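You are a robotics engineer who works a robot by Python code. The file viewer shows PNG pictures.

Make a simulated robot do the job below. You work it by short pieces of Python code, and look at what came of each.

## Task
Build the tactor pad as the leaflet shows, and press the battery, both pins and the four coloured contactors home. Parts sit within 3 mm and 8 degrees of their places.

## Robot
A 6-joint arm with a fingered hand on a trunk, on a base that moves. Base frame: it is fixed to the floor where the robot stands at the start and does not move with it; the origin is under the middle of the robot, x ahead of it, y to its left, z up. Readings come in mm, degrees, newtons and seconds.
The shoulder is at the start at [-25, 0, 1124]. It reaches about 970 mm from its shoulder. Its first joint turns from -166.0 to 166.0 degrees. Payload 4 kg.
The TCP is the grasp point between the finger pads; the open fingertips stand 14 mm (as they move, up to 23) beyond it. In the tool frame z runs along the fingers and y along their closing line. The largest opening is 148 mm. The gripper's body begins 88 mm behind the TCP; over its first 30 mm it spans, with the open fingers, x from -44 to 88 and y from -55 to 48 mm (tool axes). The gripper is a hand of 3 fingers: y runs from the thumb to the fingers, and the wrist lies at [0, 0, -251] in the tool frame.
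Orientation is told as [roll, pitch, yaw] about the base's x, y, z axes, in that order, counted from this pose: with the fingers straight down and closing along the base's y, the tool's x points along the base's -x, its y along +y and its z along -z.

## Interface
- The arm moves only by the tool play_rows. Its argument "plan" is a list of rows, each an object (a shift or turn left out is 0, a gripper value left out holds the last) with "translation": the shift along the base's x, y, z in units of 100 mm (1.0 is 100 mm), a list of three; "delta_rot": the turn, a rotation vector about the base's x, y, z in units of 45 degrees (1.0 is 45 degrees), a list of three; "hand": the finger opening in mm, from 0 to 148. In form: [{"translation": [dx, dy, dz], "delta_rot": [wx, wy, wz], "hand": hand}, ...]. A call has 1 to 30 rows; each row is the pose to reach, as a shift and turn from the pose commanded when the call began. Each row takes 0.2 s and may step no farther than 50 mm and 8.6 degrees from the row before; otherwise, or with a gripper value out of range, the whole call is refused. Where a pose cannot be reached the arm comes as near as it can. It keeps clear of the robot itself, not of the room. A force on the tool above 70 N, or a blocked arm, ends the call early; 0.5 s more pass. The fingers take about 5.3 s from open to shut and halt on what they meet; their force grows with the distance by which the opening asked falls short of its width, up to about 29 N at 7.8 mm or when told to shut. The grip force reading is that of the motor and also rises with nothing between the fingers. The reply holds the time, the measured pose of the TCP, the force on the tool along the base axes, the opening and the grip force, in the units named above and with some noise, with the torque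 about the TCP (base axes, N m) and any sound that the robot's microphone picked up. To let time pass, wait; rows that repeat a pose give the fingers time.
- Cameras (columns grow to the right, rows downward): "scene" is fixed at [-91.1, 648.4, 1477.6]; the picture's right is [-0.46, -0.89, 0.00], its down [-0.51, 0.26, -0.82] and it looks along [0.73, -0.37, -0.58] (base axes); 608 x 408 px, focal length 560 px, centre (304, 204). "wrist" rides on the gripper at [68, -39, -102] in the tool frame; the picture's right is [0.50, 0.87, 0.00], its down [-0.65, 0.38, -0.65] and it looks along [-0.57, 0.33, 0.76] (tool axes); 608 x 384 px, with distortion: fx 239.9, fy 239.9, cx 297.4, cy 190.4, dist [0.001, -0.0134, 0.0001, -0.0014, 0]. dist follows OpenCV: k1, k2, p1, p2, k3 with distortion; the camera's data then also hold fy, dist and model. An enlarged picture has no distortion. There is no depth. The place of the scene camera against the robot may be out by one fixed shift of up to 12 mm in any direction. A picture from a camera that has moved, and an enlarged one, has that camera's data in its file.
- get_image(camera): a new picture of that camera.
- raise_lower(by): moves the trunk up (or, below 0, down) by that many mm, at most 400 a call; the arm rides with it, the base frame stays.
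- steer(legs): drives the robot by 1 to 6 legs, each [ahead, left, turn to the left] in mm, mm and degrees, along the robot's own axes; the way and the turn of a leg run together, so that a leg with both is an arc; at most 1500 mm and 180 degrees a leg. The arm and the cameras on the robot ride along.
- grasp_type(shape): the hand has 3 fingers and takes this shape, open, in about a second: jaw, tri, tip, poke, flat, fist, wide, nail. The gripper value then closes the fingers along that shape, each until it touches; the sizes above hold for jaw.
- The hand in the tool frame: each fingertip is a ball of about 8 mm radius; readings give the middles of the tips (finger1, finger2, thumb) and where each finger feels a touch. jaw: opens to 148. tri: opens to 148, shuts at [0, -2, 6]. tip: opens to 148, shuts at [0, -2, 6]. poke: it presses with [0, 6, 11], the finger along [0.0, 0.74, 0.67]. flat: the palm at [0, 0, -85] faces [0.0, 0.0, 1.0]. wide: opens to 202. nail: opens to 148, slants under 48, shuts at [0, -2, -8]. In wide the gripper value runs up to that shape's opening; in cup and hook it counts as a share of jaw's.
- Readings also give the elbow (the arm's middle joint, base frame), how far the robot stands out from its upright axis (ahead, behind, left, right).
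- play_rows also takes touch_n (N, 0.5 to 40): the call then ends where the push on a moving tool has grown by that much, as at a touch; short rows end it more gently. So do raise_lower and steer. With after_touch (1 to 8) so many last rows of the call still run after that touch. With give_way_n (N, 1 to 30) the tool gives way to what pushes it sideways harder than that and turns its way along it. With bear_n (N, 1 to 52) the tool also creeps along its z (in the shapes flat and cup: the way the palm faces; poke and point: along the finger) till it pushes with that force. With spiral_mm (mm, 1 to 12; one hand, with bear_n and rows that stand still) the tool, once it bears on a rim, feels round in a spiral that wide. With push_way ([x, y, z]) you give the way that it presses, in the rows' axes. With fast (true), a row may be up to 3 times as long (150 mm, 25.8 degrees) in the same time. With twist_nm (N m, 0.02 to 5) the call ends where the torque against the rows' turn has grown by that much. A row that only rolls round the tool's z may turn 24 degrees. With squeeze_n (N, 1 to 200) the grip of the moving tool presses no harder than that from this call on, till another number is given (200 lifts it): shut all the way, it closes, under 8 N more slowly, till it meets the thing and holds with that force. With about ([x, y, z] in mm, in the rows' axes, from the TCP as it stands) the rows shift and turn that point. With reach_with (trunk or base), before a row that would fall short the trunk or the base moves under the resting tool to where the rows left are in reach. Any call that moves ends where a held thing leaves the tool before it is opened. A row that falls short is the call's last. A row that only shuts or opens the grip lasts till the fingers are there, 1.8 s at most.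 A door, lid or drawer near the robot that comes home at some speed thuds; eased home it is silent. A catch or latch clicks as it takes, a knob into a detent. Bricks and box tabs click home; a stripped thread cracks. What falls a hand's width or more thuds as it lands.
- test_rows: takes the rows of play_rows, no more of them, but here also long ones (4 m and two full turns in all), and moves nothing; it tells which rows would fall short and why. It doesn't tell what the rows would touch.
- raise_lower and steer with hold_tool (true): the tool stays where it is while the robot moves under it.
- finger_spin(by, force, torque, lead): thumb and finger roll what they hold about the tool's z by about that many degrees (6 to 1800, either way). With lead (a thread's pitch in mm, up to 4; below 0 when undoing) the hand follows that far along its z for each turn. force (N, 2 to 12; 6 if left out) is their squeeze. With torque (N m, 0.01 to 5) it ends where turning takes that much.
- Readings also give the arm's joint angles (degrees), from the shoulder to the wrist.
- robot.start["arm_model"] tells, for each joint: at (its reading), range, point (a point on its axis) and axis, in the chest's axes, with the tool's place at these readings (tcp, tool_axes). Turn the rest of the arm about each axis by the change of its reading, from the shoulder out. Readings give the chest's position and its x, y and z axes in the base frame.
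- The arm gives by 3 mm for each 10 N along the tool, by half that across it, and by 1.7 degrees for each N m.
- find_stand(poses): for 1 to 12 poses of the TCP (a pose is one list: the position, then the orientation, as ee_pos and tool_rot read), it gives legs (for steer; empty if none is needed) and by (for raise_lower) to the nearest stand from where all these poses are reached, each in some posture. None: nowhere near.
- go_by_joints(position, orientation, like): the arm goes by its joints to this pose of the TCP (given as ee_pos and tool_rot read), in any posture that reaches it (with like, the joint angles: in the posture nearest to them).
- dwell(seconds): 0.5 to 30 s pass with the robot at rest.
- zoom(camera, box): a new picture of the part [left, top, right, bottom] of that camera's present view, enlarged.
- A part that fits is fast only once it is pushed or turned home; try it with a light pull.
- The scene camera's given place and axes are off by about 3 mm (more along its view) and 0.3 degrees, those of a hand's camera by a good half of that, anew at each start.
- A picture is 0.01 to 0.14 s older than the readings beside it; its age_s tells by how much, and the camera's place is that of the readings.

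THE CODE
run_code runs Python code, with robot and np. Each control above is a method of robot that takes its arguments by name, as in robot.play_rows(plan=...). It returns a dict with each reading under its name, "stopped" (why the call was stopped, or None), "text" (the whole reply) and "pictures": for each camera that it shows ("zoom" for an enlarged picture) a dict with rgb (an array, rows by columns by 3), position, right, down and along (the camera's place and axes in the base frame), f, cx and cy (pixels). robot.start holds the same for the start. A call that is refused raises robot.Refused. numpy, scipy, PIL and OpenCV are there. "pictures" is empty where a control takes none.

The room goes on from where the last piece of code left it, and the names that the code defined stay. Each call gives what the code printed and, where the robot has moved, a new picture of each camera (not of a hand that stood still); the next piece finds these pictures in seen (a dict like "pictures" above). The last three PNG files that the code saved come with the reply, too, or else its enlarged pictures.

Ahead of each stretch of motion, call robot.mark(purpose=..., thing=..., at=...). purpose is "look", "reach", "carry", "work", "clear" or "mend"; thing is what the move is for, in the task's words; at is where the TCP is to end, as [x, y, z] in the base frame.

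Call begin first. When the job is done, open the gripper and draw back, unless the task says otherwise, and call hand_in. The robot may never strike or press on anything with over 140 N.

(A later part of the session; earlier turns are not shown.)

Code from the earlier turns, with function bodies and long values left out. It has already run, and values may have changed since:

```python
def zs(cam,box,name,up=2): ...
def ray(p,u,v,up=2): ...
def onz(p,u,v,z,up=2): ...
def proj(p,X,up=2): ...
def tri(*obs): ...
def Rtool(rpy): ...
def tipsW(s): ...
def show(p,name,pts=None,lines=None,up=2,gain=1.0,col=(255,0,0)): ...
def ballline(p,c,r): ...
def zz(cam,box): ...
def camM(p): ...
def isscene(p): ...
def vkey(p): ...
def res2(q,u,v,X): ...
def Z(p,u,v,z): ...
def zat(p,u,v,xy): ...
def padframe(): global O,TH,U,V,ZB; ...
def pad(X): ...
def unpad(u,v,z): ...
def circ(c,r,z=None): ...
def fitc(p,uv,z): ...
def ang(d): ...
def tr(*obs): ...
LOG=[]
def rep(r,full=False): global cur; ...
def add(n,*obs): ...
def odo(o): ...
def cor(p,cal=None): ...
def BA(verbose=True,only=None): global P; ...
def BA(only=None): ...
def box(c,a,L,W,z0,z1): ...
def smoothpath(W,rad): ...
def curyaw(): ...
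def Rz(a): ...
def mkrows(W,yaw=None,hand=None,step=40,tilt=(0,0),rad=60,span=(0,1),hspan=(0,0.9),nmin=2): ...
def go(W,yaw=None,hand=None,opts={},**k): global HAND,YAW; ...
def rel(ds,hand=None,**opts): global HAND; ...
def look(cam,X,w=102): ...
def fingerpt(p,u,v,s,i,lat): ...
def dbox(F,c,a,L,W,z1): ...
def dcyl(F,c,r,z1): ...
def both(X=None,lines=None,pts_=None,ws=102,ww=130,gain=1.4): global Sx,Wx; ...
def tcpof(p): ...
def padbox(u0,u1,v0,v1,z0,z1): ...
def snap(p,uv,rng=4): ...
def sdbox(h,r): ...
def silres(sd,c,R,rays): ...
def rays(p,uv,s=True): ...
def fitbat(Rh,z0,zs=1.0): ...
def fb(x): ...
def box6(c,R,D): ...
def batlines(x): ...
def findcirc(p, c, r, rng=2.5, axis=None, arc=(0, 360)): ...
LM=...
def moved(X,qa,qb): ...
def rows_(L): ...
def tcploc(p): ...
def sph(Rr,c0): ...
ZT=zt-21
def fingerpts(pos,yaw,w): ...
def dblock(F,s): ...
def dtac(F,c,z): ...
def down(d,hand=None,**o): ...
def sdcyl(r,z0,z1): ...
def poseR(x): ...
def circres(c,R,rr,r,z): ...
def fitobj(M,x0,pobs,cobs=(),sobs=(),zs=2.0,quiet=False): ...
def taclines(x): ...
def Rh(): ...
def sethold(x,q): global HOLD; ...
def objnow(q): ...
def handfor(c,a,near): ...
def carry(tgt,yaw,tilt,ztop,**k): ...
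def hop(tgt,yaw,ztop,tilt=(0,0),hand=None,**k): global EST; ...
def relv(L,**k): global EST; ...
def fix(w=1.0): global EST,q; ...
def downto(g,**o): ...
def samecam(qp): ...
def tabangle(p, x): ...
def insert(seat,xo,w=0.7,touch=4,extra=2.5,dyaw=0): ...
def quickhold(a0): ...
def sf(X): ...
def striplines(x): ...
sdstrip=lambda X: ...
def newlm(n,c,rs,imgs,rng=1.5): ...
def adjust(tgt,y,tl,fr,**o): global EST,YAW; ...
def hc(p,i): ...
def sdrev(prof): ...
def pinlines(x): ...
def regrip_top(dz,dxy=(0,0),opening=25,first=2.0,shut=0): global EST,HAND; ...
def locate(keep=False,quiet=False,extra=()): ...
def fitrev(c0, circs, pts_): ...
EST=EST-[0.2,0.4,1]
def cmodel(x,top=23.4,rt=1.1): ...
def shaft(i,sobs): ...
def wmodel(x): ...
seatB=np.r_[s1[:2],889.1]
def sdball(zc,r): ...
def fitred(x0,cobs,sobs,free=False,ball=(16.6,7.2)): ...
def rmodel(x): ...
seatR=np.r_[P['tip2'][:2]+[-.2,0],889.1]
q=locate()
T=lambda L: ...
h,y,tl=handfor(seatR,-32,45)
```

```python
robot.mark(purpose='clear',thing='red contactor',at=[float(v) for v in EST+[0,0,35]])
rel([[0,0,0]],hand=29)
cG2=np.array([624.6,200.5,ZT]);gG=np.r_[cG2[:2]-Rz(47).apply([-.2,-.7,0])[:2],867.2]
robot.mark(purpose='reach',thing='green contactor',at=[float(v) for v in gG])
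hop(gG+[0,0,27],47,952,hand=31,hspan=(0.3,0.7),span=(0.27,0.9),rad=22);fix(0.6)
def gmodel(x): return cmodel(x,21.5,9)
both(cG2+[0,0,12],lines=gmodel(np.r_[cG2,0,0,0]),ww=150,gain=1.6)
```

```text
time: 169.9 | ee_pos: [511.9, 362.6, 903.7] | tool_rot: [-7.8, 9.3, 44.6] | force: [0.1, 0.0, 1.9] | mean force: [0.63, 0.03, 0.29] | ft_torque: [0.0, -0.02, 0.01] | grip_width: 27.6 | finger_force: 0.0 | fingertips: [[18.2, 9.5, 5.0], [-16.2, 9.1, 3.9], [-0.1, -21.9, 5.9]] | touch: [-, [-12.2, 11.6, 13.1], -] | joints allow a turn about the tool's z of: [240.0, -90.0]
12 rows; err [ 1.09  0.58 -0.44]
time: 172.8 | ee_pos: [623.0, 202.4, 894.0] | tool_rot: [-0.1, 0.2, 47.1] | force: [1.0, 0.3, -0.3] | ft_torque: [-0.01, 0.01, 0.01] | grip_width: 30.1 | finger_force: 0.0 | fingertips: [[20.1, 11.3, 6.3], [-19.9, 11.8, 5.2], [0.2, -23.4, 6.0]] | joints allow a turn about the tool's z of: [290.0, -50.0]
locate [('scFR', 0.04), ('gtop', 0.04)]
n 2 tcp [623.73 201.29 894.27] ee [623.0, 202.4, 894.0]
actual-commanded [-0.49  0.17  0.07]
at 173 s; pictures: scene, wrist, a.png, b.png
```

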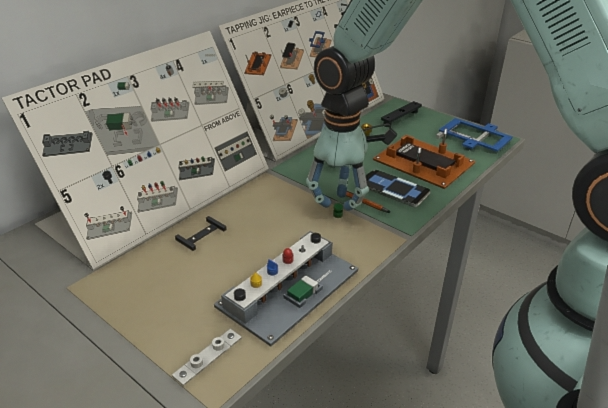

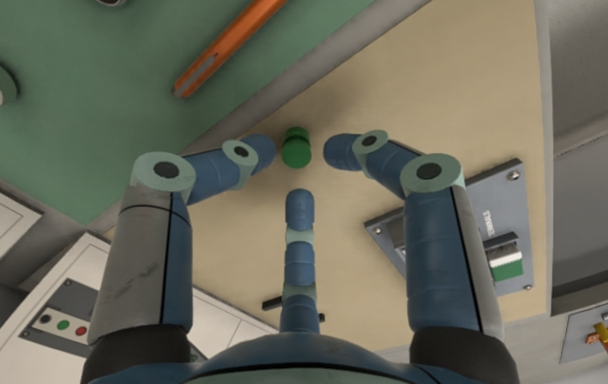

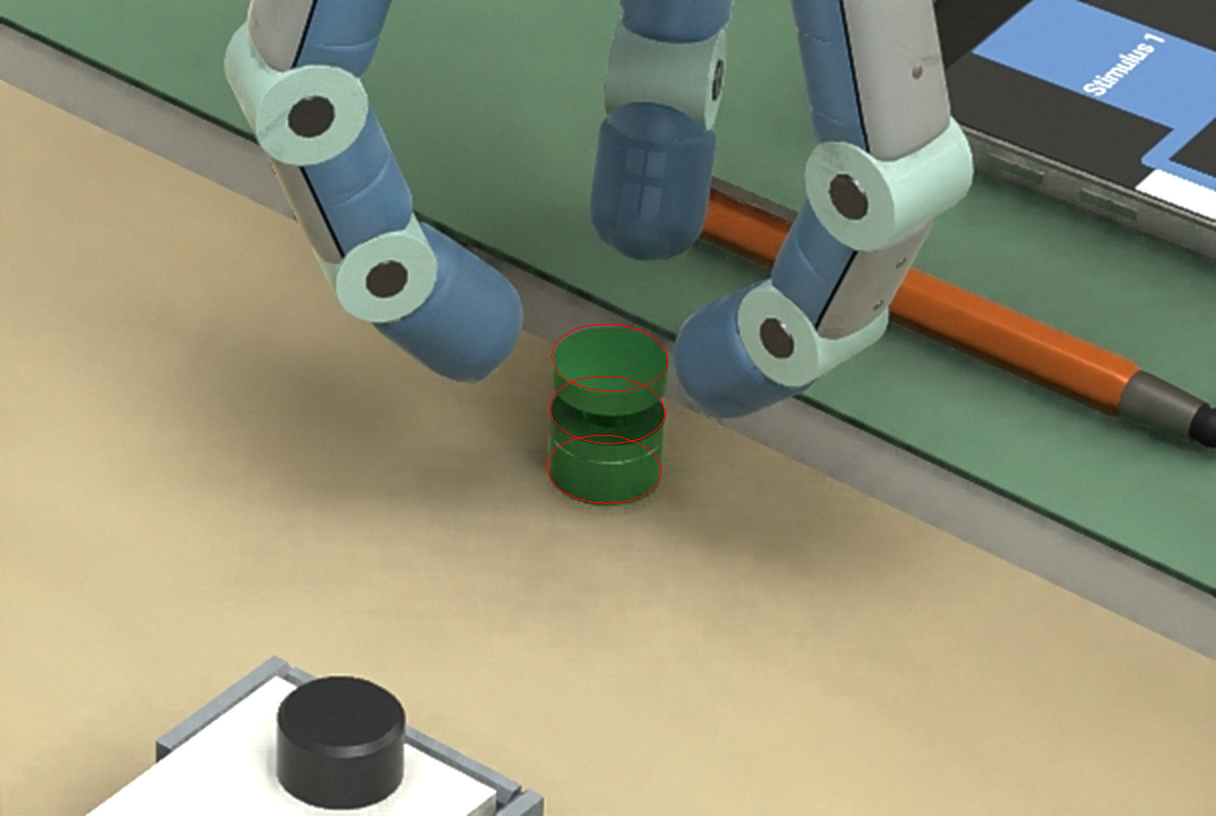

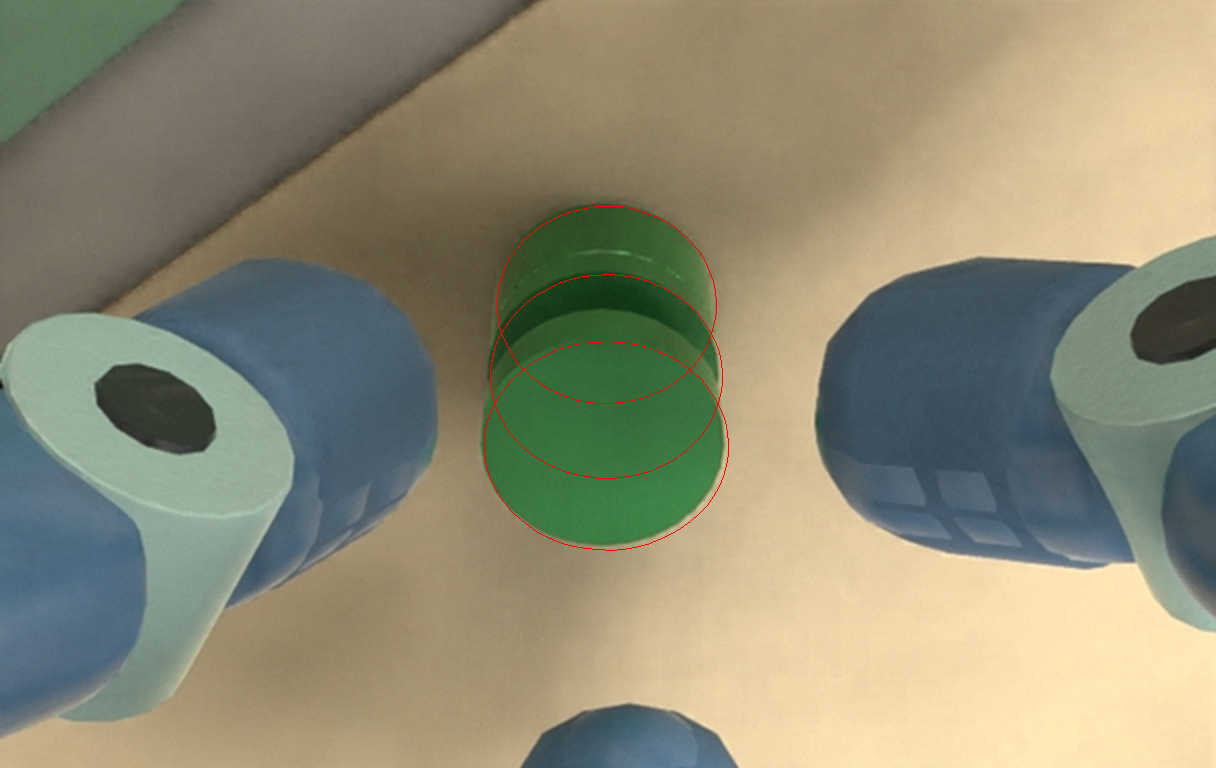

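```python
r=downto(gG+[0.6,-.2,-.4],touch_n=2.5);fix(1.0);e=gG+[.3,-.1,0]-q['tcp'];print(e)
assert abs(e[2])<1.5 and np.hypot(*e[:2])<2.5
LM.pop('gtop',None)
r=rel([[e[0]*.6,e[1]*.6,0]]*2,hand=7);fix(1.0)
both(cG2+[0,0,12],ww=130,gain=1.9)
```

```text
time: 174.5 | ee_pos: [625.6, 202.1, 866.4] | tool_rot: [-0.1, 0.2, 47.1] | force: [-0.6, -0.3, 1.1] | ft_torque: [-0.03, -0.02, 0.01] | grip_width: 30.1 | finger_force: 0.0 | fingertips: [[20.1, 11.3, 6.3], [-19.9, 11.8, 5.2], [0.2, -23.4, 6.0]] | touch: [-, [-21.2, 7.3, 14.5], -] | joints allow a turn about the tool's z of: [290.0, -50.0]
locate [('scFR', 0.04), ('gtop', 0.06)]
n 2 tcp [626.24 201.31 868.16] ee [625.6, 202.1, 866.4]
actual-commanded [1.41 0.38 1.36]
[-1.71 -0.28 -0.96]
time: 175.4 | ee_pos: [623.7, 201.4, 867.0] | tool_rot: [-0.1, 0.2, 47.1] | force: [-0.4, 0.2, 1.4] | ft_torque: [0.01, 0.0, -0.01] | grip_width: 16.0 | finger_force: 19.6 | fingertips: [[12.8, 7.4, 4.6], [-11.6, 6.4, 4.9], [0.6, -13.4, 3.3]] | touch: [[8.3, 5.5, 5.4], [-7.5, 4.0, 6.0], [-0.2, -7.4, 4.7]] | joints allow a turn about the tool's z of: [290.0, -50.0]
locate []
n 0 tcp [623.74 200.94 867.36] ee [623.7, 201.4, 867.0]
actual-commanded [-2.5  -0.37 -0.8 ]
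at 175 s; pictures: scene, wrist, a.png, b.png
```

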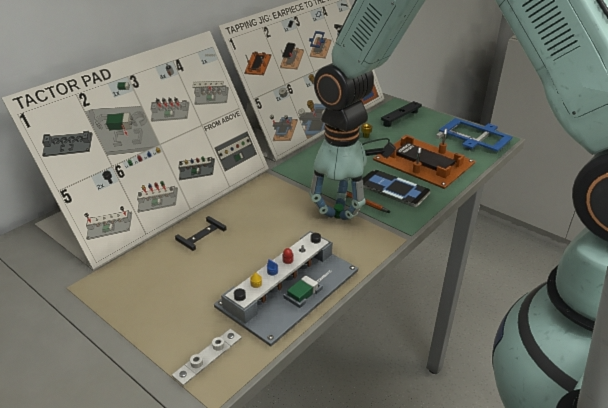

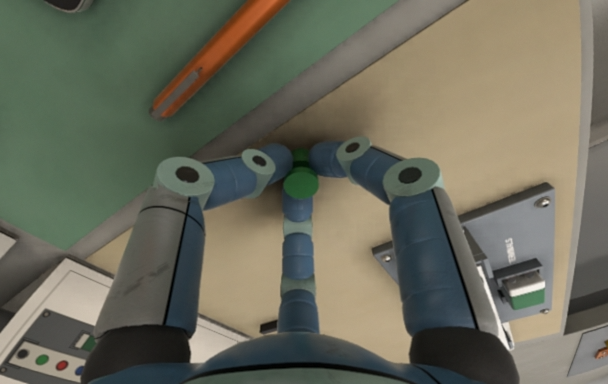

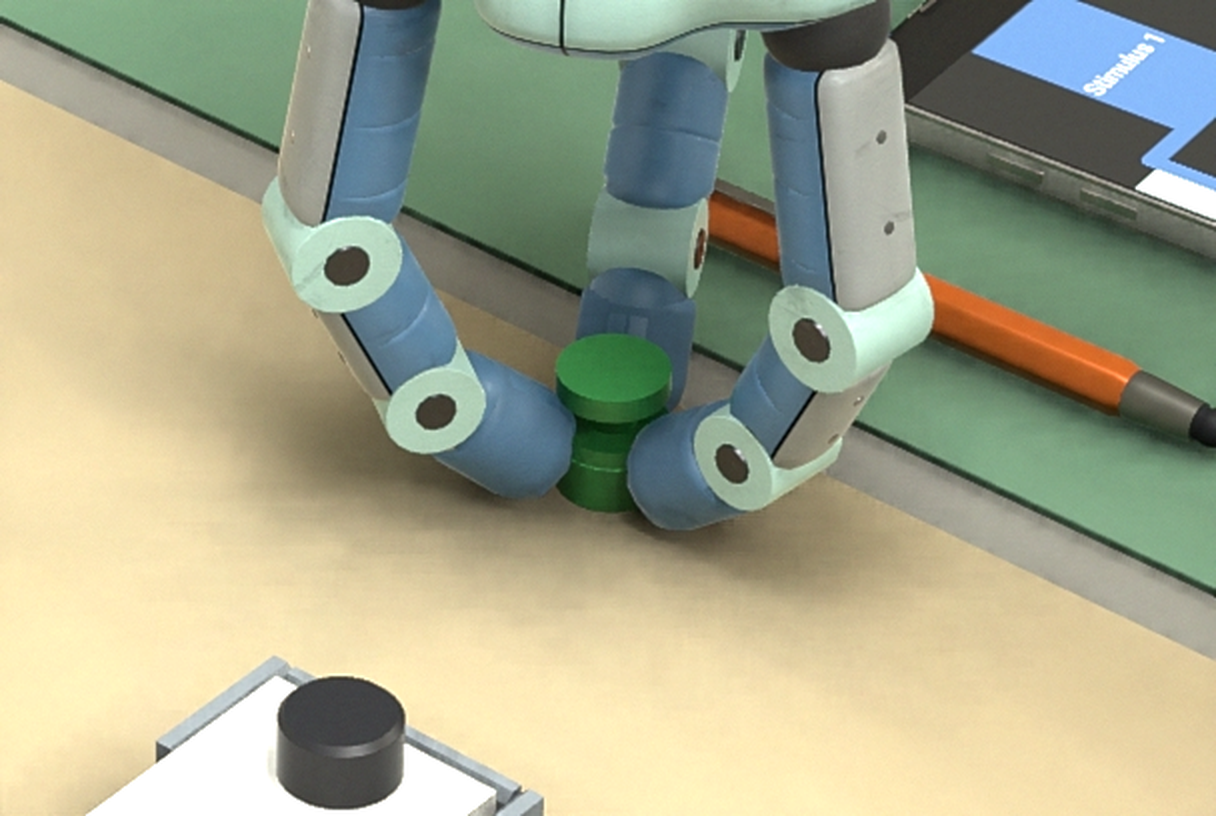

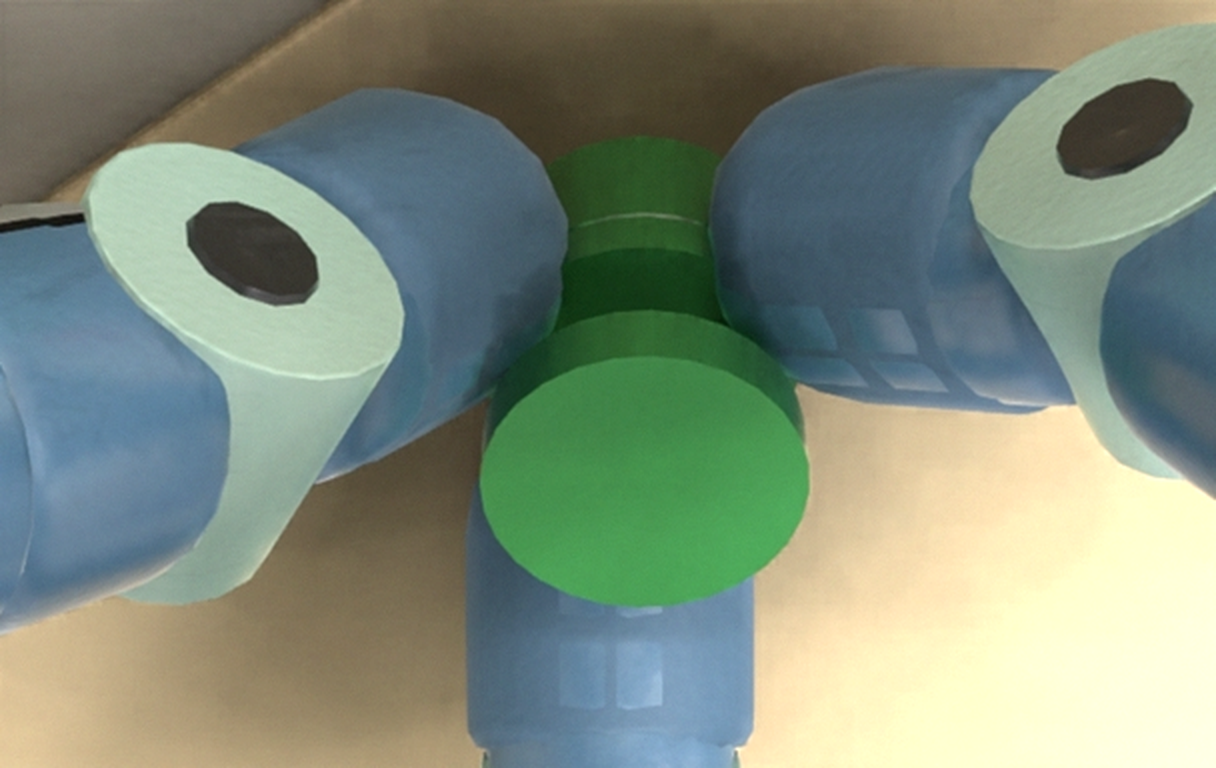

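```python
x=fitobj({},np.r_[cG2,0,0,0],[],cobs=[(Wx,[(565,156),(600,142),(640,136),(680,141),(710,151)],9,0),(Wx,[(482,480),(500,538),(560,590),(640,606),(720,592),(785,545),(809,478),(560,374),(640,355),(730,374)],9,21.5),(Sx,[(565,497),(585,508),(610,512),(628,510)],9,0),(Sx,[(556,367),(575,342),(612,333),(650,342),(671,367)],9,21.5)])
sethold(x,q);print(HOLD[0])
c_,r_=fitc(Sx,[(300,687),(340,677),(380,686),(300,743),(340,753),(380,743)],897.7);print(c_,r_,P['pl5'])
seatG=np.r_[P['tip3'][:2]+[-.2,0],889.1]
h,y,tl=handfor(seatG,2,49);print(h,y,tl)
assert np.hypot(*tl)<5
robot.mark(purpose='carry',thing='green contactor',at=[float(v) for v in h])
LM.pop('pl4',None)
hop(h+[0,0,14.5],y,940,tilt=tuple(tl));fix(0.6);xo=objnow(q);print(xo,seatG)
both(xo[:3]+[0,0,5],lines=[circ(P['pl4'],5.8)]+rmodel(np.r_[seatR,0,0,0])[:2],ww=130,gain=1.8)
```

```text
pose [622.48 200.69 852.75  -1.21   0.17   0.  ] sd [ 0.19  0.08  0.06  0.3   0.58 90.  ] maxres 0.23
[ -0.99   0.78 -14.61]
[539.84 294.68 897.7 ] 8.44 [541.26 294.45 886.63]
[529.26 324.91 903.71] 49.0962953715322 [ 1.   -0.08]
10 rows; err [-1.12 -0.87 -1.26]
time: 177.9 | ee_pos: [528.1, 324.5, 916.6] | tool_rot: [0.5, -0.9, 49.2] | force: [-1.3, -0.2, -0.1] | ft_torque: [0.02, -0.02, 0.04] | grip_width: 15.7 | finger_force: 19.9 | fingertips: [[12.8, 7.4, 4.6], [-12.4, 7.1, 4.7], [0.0, -11.8, 4.7]] | touch: [[8.4, 4.3, 6.0], [-7.9, 5.4, 6.2], [0.0, -8.4, 5.4]] | joints allow a turn about the tool's z of: [270.0, -70.0]
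locate []
n 0 tcp [528.43 324.74 916.96] ee [528.1, 324.5, 916.6]
actual-commanded [-0.83 -0.18 -1.25]
[527.25 324.75 902.34   0.01  -0.14   2.1 ] [528.04 324.93 889.1 ]
at 178 s; pictures: scene, wrist, a.png, b.png
```

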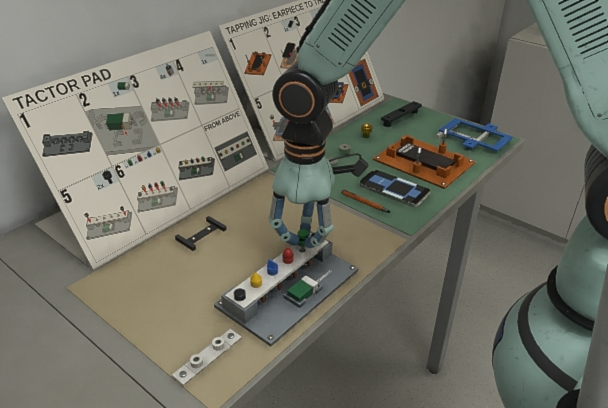

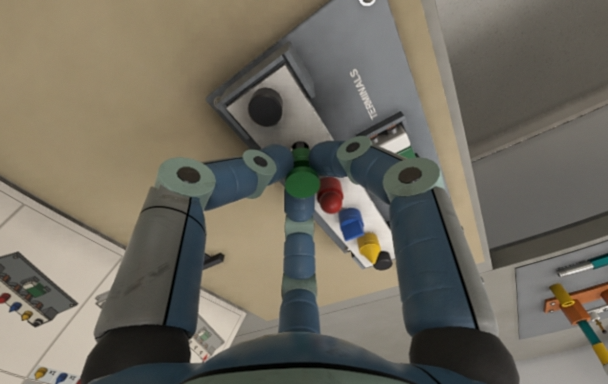

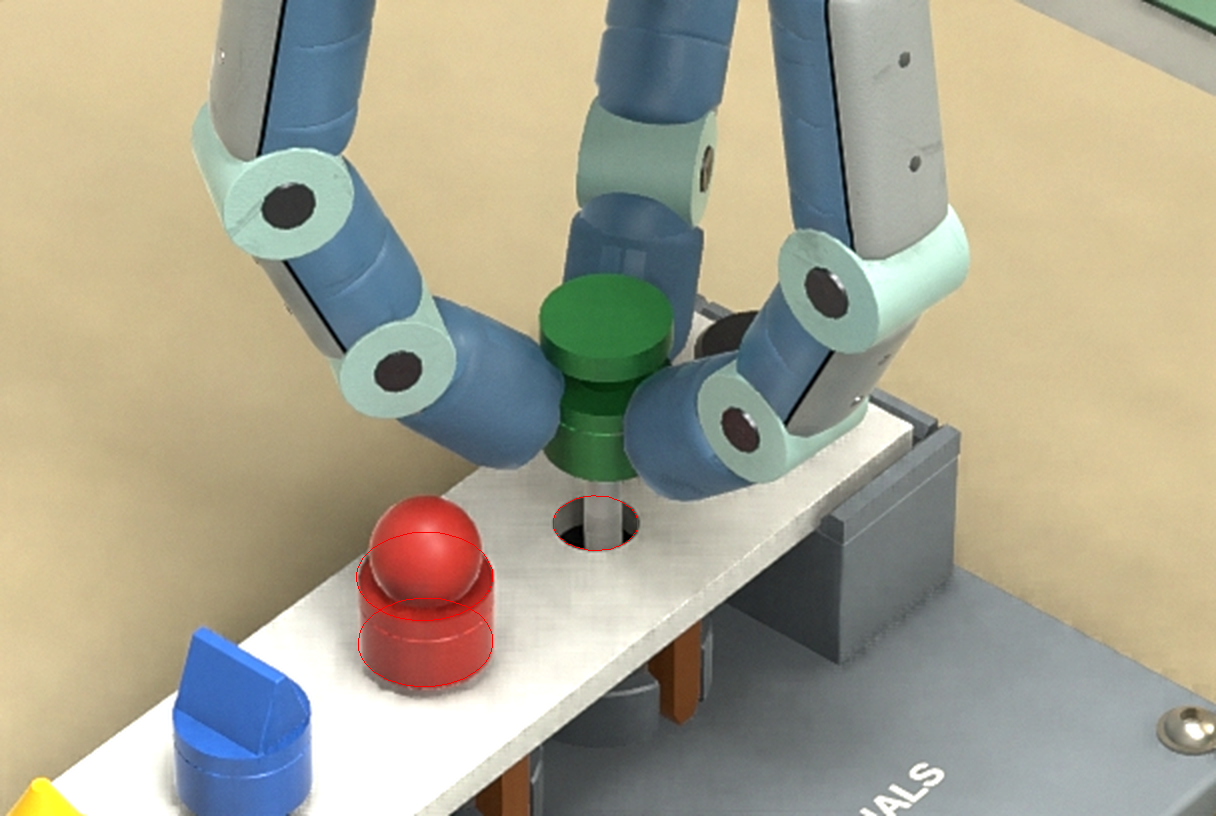

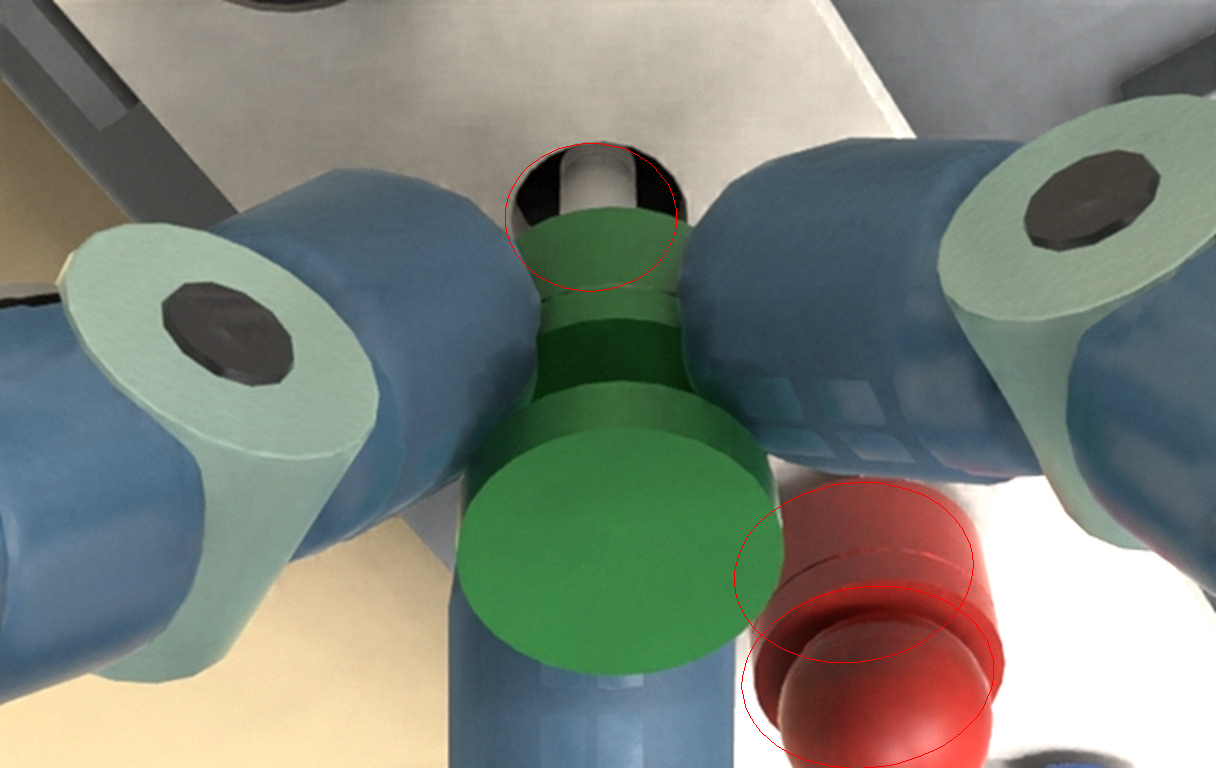

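```python
P['rsh']=seatR+[0,0,11.5]
ex=[('pl4',Wx,tuple(proj(cor(Wx),P['pl4'])[0]+[8.5,-1.3])),('rsh',Wx,tuple(proj(cor(Wx),P['rsh'])[0]+[11,-2]))]
q=locate(extra=ex)
xo2=fitobj({},xo,[],cobs=[(Wx,[(535,228),(570,213),(612,206),(655,211),(680,220)],9,0),(Wx,[(457,552),(476,610),(535,660),(615,675),(695,661),(758,616),(784,548),(535,446),(615,427),(705,446)],9,21.5),(Sx,[(555,465),(575,476),(605,481),(628,479)],9,0),(Sx,[(540,315),(560,286),(605,274),(650,286),(672,312)],9,21.5)])
s3=shaft(3,[(Sx,[(584,505),(585,535),(622,505),(622,535)]),(Wx,[(560,203),(637,200),(561,180),(636,180)])]);print(P['tip3'])
for p,n in ((Sx,'a.png'),(Wx,'b.png')): show(cor(p),n,lines=gmodel(xo2)+[circ(P['pl4'],5.8),circ(np.r_[s3[:2],887],2.5)],gain=1.8)
```

```text
locate [('pl4', 0.08), ('rsh', 0.12)]
n 2 tcp [529.1  324.77 916.93] ee [528.1, 324.5, 916.6]
pose [527.58 324.78 901.77  -0.69  -0.75   2.1 ] sd [ 0.18  0.08  0.06  0.29  0.57 90.  ] maxres 0.08
shaft [528.37 324.8    2.6 ] [ 0.04 -0.   -0.03  0.08 -0.03 -0.02 -0.01 -0.02]
[528.24 324.93 896.4 ]
at 178 s; pictures: a.png, b.png
```

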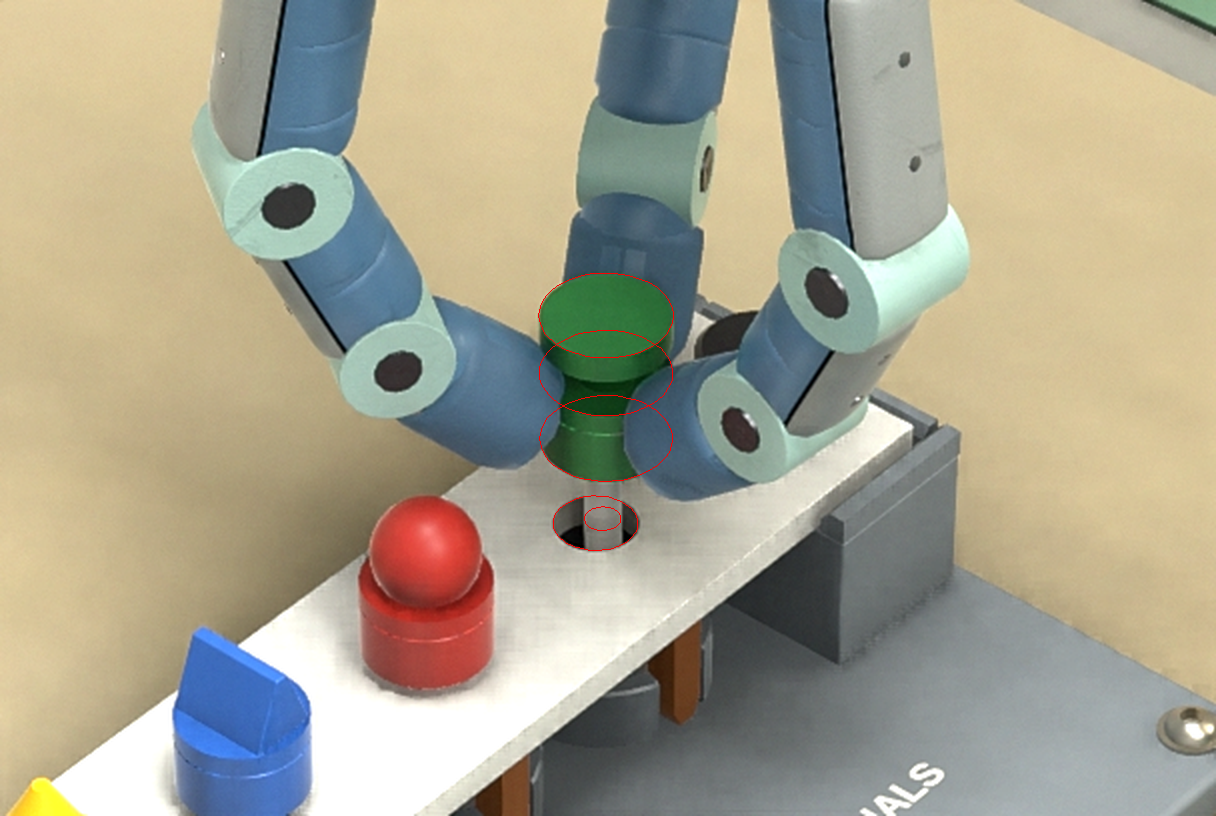

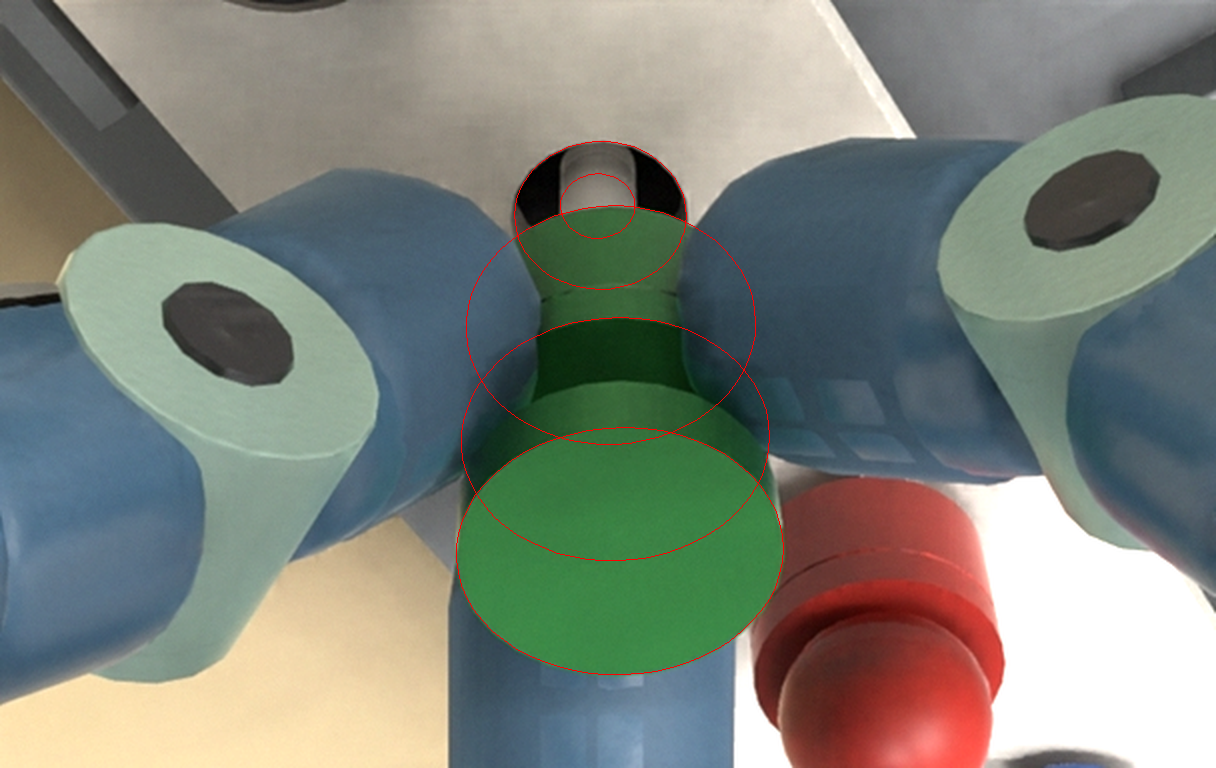

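```python
seatG=np.r_[s3[:2],889.1]
robot.mark(purpose='work',thing='green contactor',at=[float(v) for v in h])
r=insert(seatG,xo2,w=0.6,touch=12,extra=7,dyaw=0.8);fix(1.0)
both(seatG+[0,0,12],lines=gmodel(np.r_[seatG,0,0,0])+rmodel(np.r_[seatR,0,0,0])[:2],ww=130,gain=1.8)
```

```text
time: 179.9 | ee_pos: [528.6, 326.3, 900.6] | tool_rot: [0.5, -1.1, 49.8] | force: [-0.9, -0.4, 10.7] | ft_torque: [0.02, 0.05, 0.01] | grip_width: 16.4 | finger_force: 20.1 | fingertips: [[13.5, 8.0, 4.6], [-12.1, 6.1, 5.0], [0.0, -11.8, 4.7]] | touch: [[9.4, 6.0, 4.8], [-7.6, 5.1, 3.9], [-0.2, -7.4, 4.0]] | joints allow a turn about the tool's z of: [270.0, -70.0] | heard: snap
locate []
n 0 tcp [529.   325.78 901.16] ee [528.6, 326.3, 900.6]
actual-commanded [  0.24   0.97 -16.3 ]
at 180 s; pictures: scene, wrist, a.png, b.png
```

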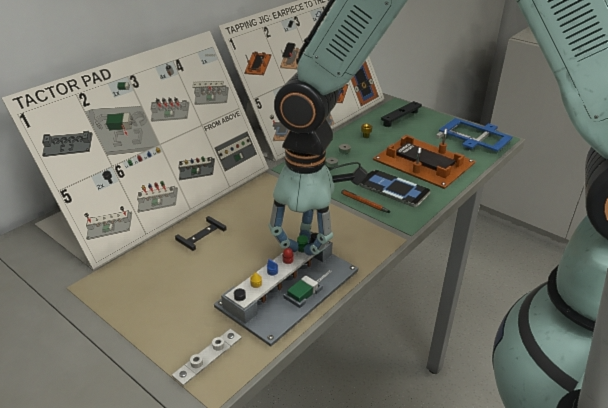

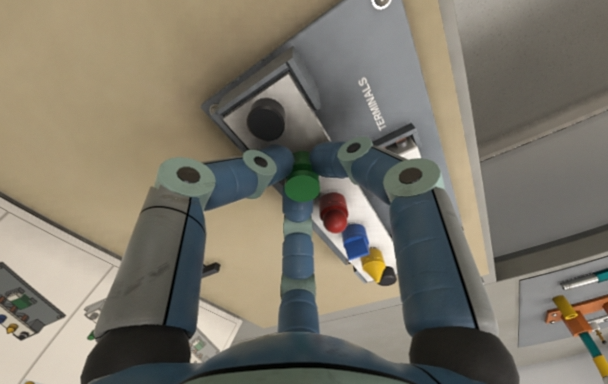

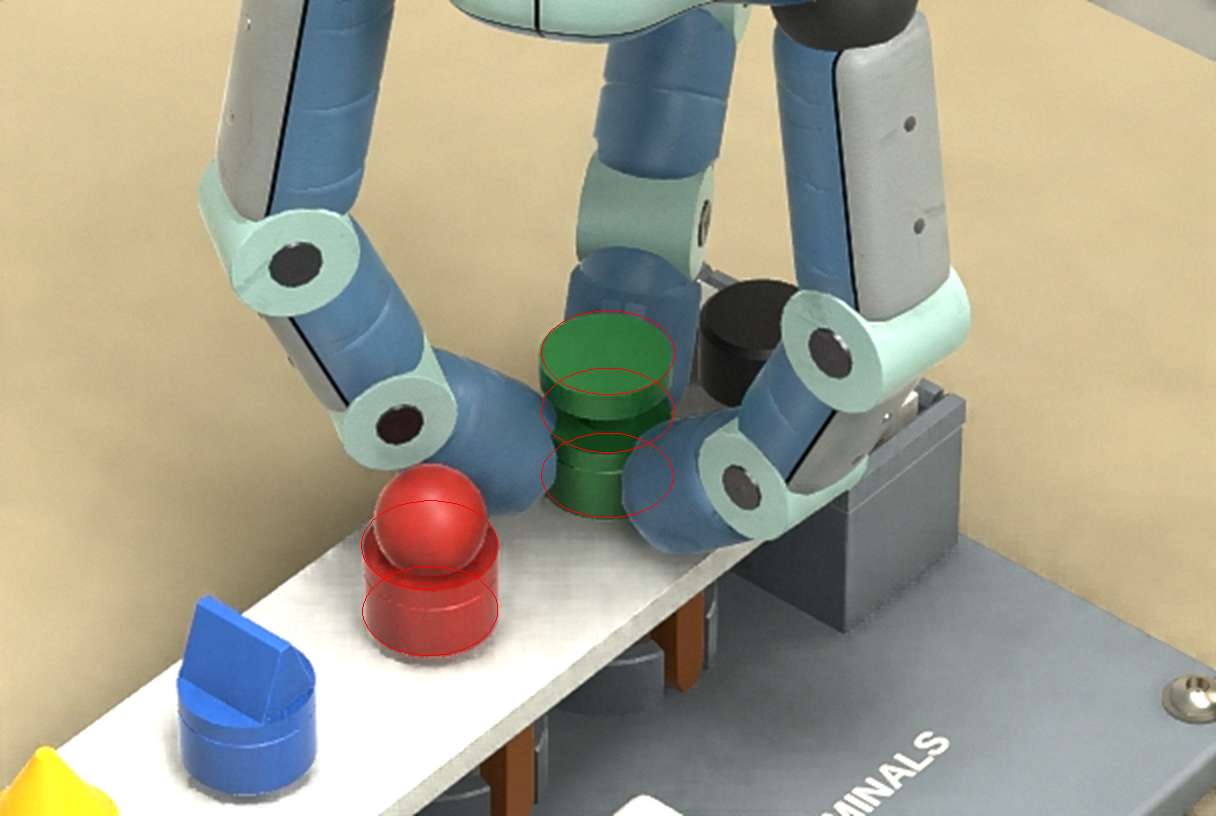

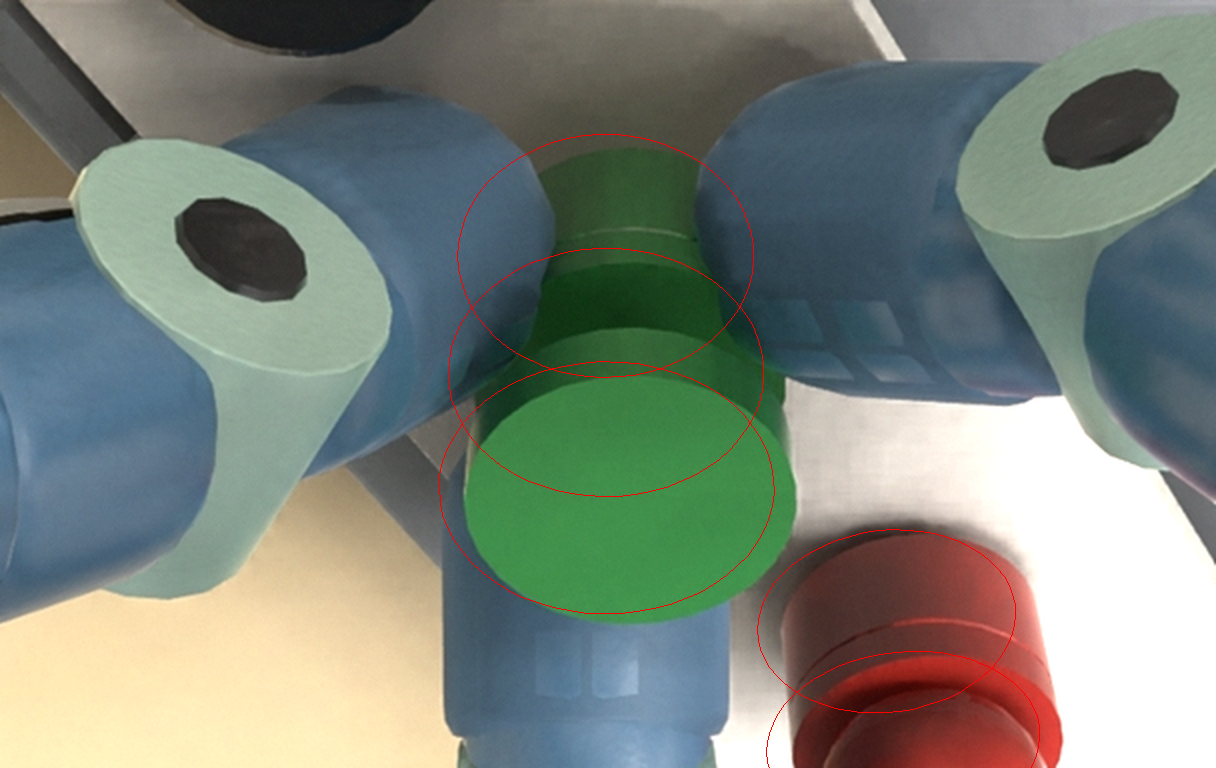

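```python
r=rel([[0,0,3],[0,0,5.3]])
r=rel([[0,0,d] for d in (0.9,1.6,2.2,2.7,3.1)],touch_n=2.6)
both(seatG+[0,0,12],lines=gmodel(np.r_[seatG,0,0,0])+rmodel(np.r_[seatR,0,0,0])[:2],ww=130,gain=1.8)
```

```text
time: 180.7 | ee_pos: [527.4, 325.7, 903.4] | tool_rot: [0.5, -1.1, 49.8] | force: [0.3, -0.2, 4.7] | ft_torque: [0.02, -0.01, 0.0] | grip_width: 16.4 | finger_force: 19.8 | fingertips: [[13.5, 8.0, 4.6], [-12.1, 6.1, 5.0], [0.0, -11.8, 4.7]] | touch: [[9.1, 5.2, 6.0], [-7.5, 5.0, 5.3], [0.0, -7.6, 4.9]] | joints allow a turn about the tool's z of: [270.0, -70.0]
time: 182.3 | ee_pos: [529.8, 326.6, 904.6] | tool_rot: [0.5, -1.1, 49.8] | force: [-0.6, 0.5, -1.4] | ft_torque: [-0.01, 0.0, -0.02] | grip_width: 16.1 | finger_force: 19.9 | fingertips: [[13.5, 6.5, 5.3], [-10.5, 6.8, 5.5], [-0.1, -12.1, 4.8]] | touch: [[9.1, 4.7, 5.5], [-7.5, 5.2, 5.8], [0.3, -7.9, 5.7]] | joints allow a turn about the tool's z of: [270.0, -70.0] | stopped in row 5: the force on the tool changed by as much as was asked; the commanded pose now lies on the row's line, as far along as the tool got
at 182 s; pictures: scene, wrist, a.png, b.png
```

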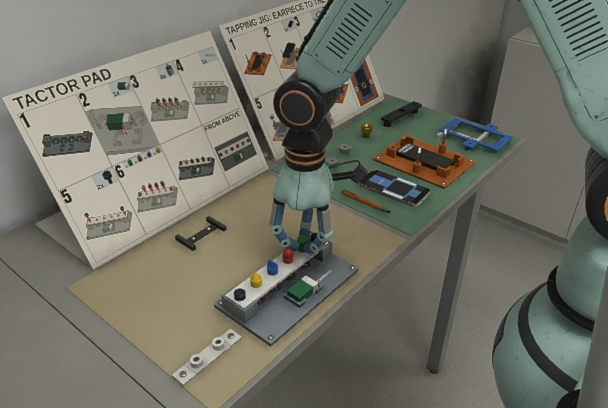

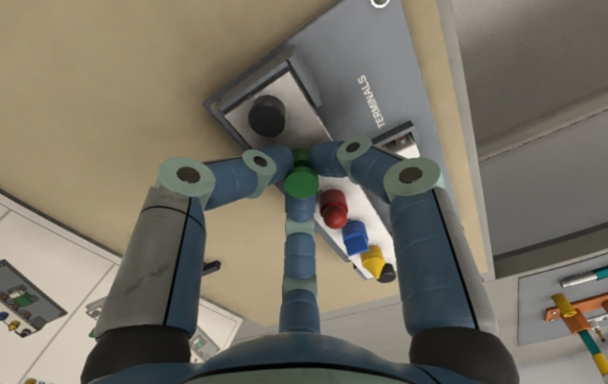

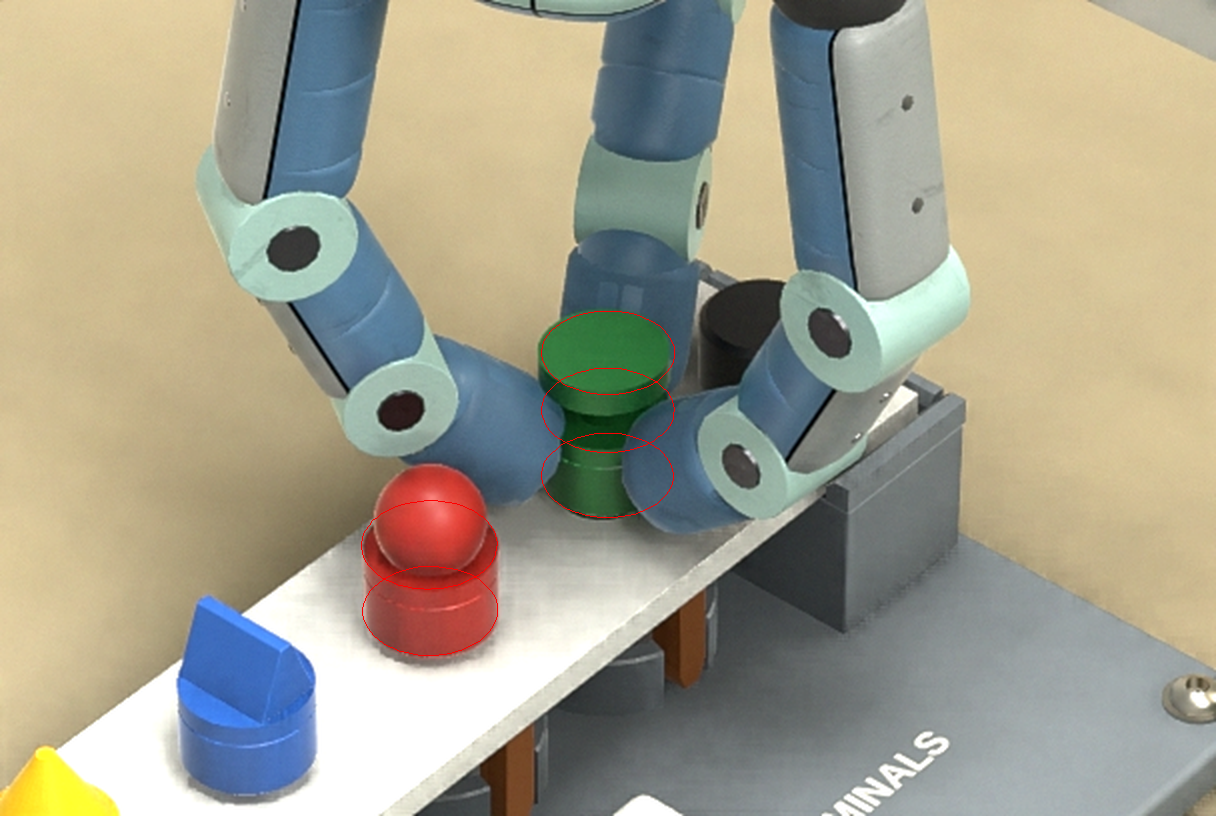

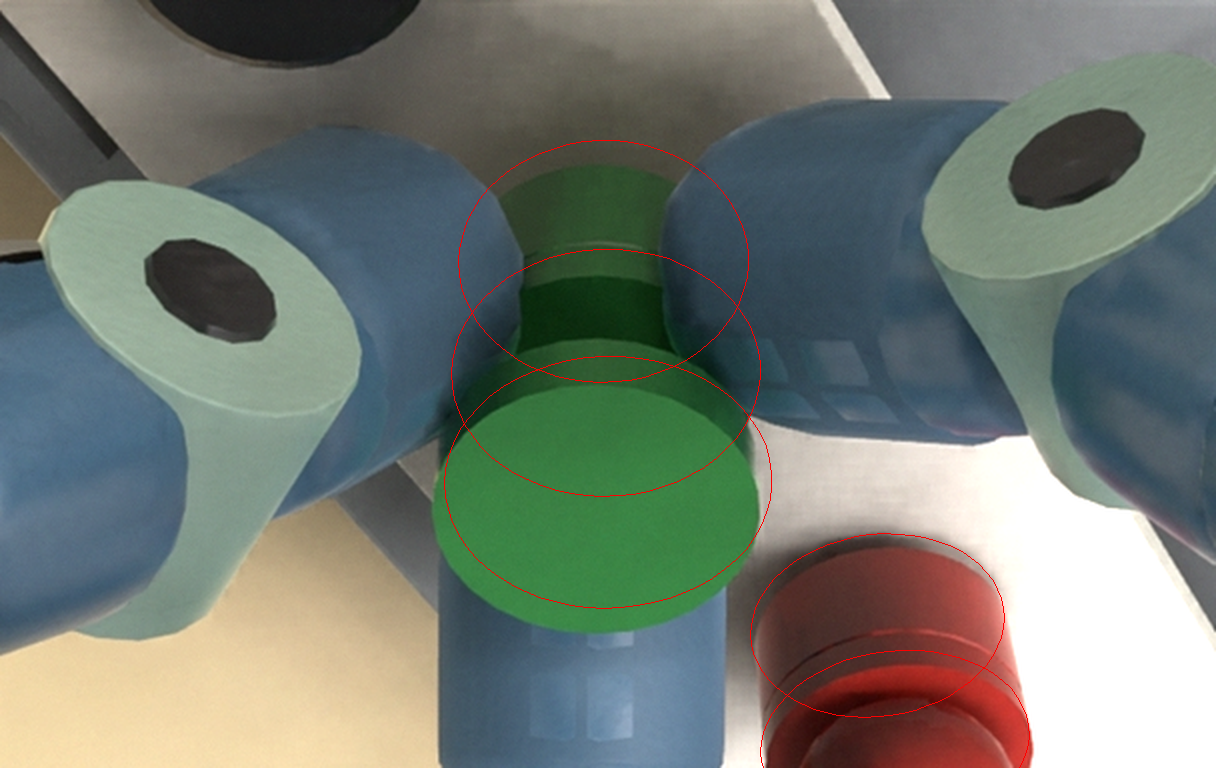

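```python
p0=np.array(cur['ee_pos']);end=np.array([515,255,1020.])
robot.mark(purpose='clear',thing='green contactor',at=[float(v) for v in end])
rel([[0,0,0]],hand=28)
go([p0+[0,0,70],end],yaw=45,hand=50,hspan=(0.5,1.0),span=(0.45,1),rad=25,step=30)
for r in LOG:
    for l in r['text'].split('\n'):
        if 'heard' in l: print(r['time'],r['ee_pos'],l)
q=locate()
Sf=look('scene',O+[-15,0,0],160);Wf=look('wrist',O+[-15,0,0],230)
show(cor(Sf),'a.png',gain=1.3);show(cor(Wf),'b.png',gain=1.3)
```

```text
time: 183.6 | ee_pos: [530.8, 325.0, 904.3] | tool_rot: [0.5, -1.1, 49.8] | force: [-1.0, 0.0, -0.5] | mean force: [-0.57, 0.28, -0.03] | ft_torque: [0.01, -0.02, -0.02] | grip_width: 28.0 | finger_force: 0.1 | fingertips: [[17.9, 9.8, 5.3], [-17.5, 11.4, 5.7], [0.0, -20.7, 6.5]] | joints allow a turn about the tool's z of: [270.0, -70.0]
7 rows; err [-0.9  0.9 -0.5]
time: 185.5 | ee_pos: [514.1, 255.9, 1019.5] | tool_rot: [0.2, 0.0, 45.1] | force: [-0.3, -0.2, 0.4] | ft_torque: [-0.03, -0.01, 0.01] | grip_width: 48.7 | finger_force: 0.1 | fingertips: [[29.5, 15.1, 5.8], [-28.9, 16.8, 6.3], [0.5, -32.6, 5.8]] | joints allow a turn about the tool's z of: [270.0, -70.0]
22.5 [463.9, 358.4, 893.6] heard: snap
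105.1 [474.3, 461.1, 913.4] heard: snap
120.6 [542.3, 295.2, 913.1] heard: snap
131.7 [486.6, 426.7, 904.7] heard: snap
146.6 [499.6, 395.8, 902.4] heard: snap
147.7 [499.0, 395.0, 906.4] heard: pop
150.9 [500.1, 394.7, 903.5] heard: snap
166.3 [513.5, 364.3, 901.1] heard: snap
179.9 [528.6, 326.3, 900.6] heard: snap
locate [('scFR', 0.03)]
n 1 tcp [ 514.47  254.73 1018.82] ee [514.1, 255.9, 1019.5]
at 185 s; pictures: scene, wrist, a.png, b.png
```

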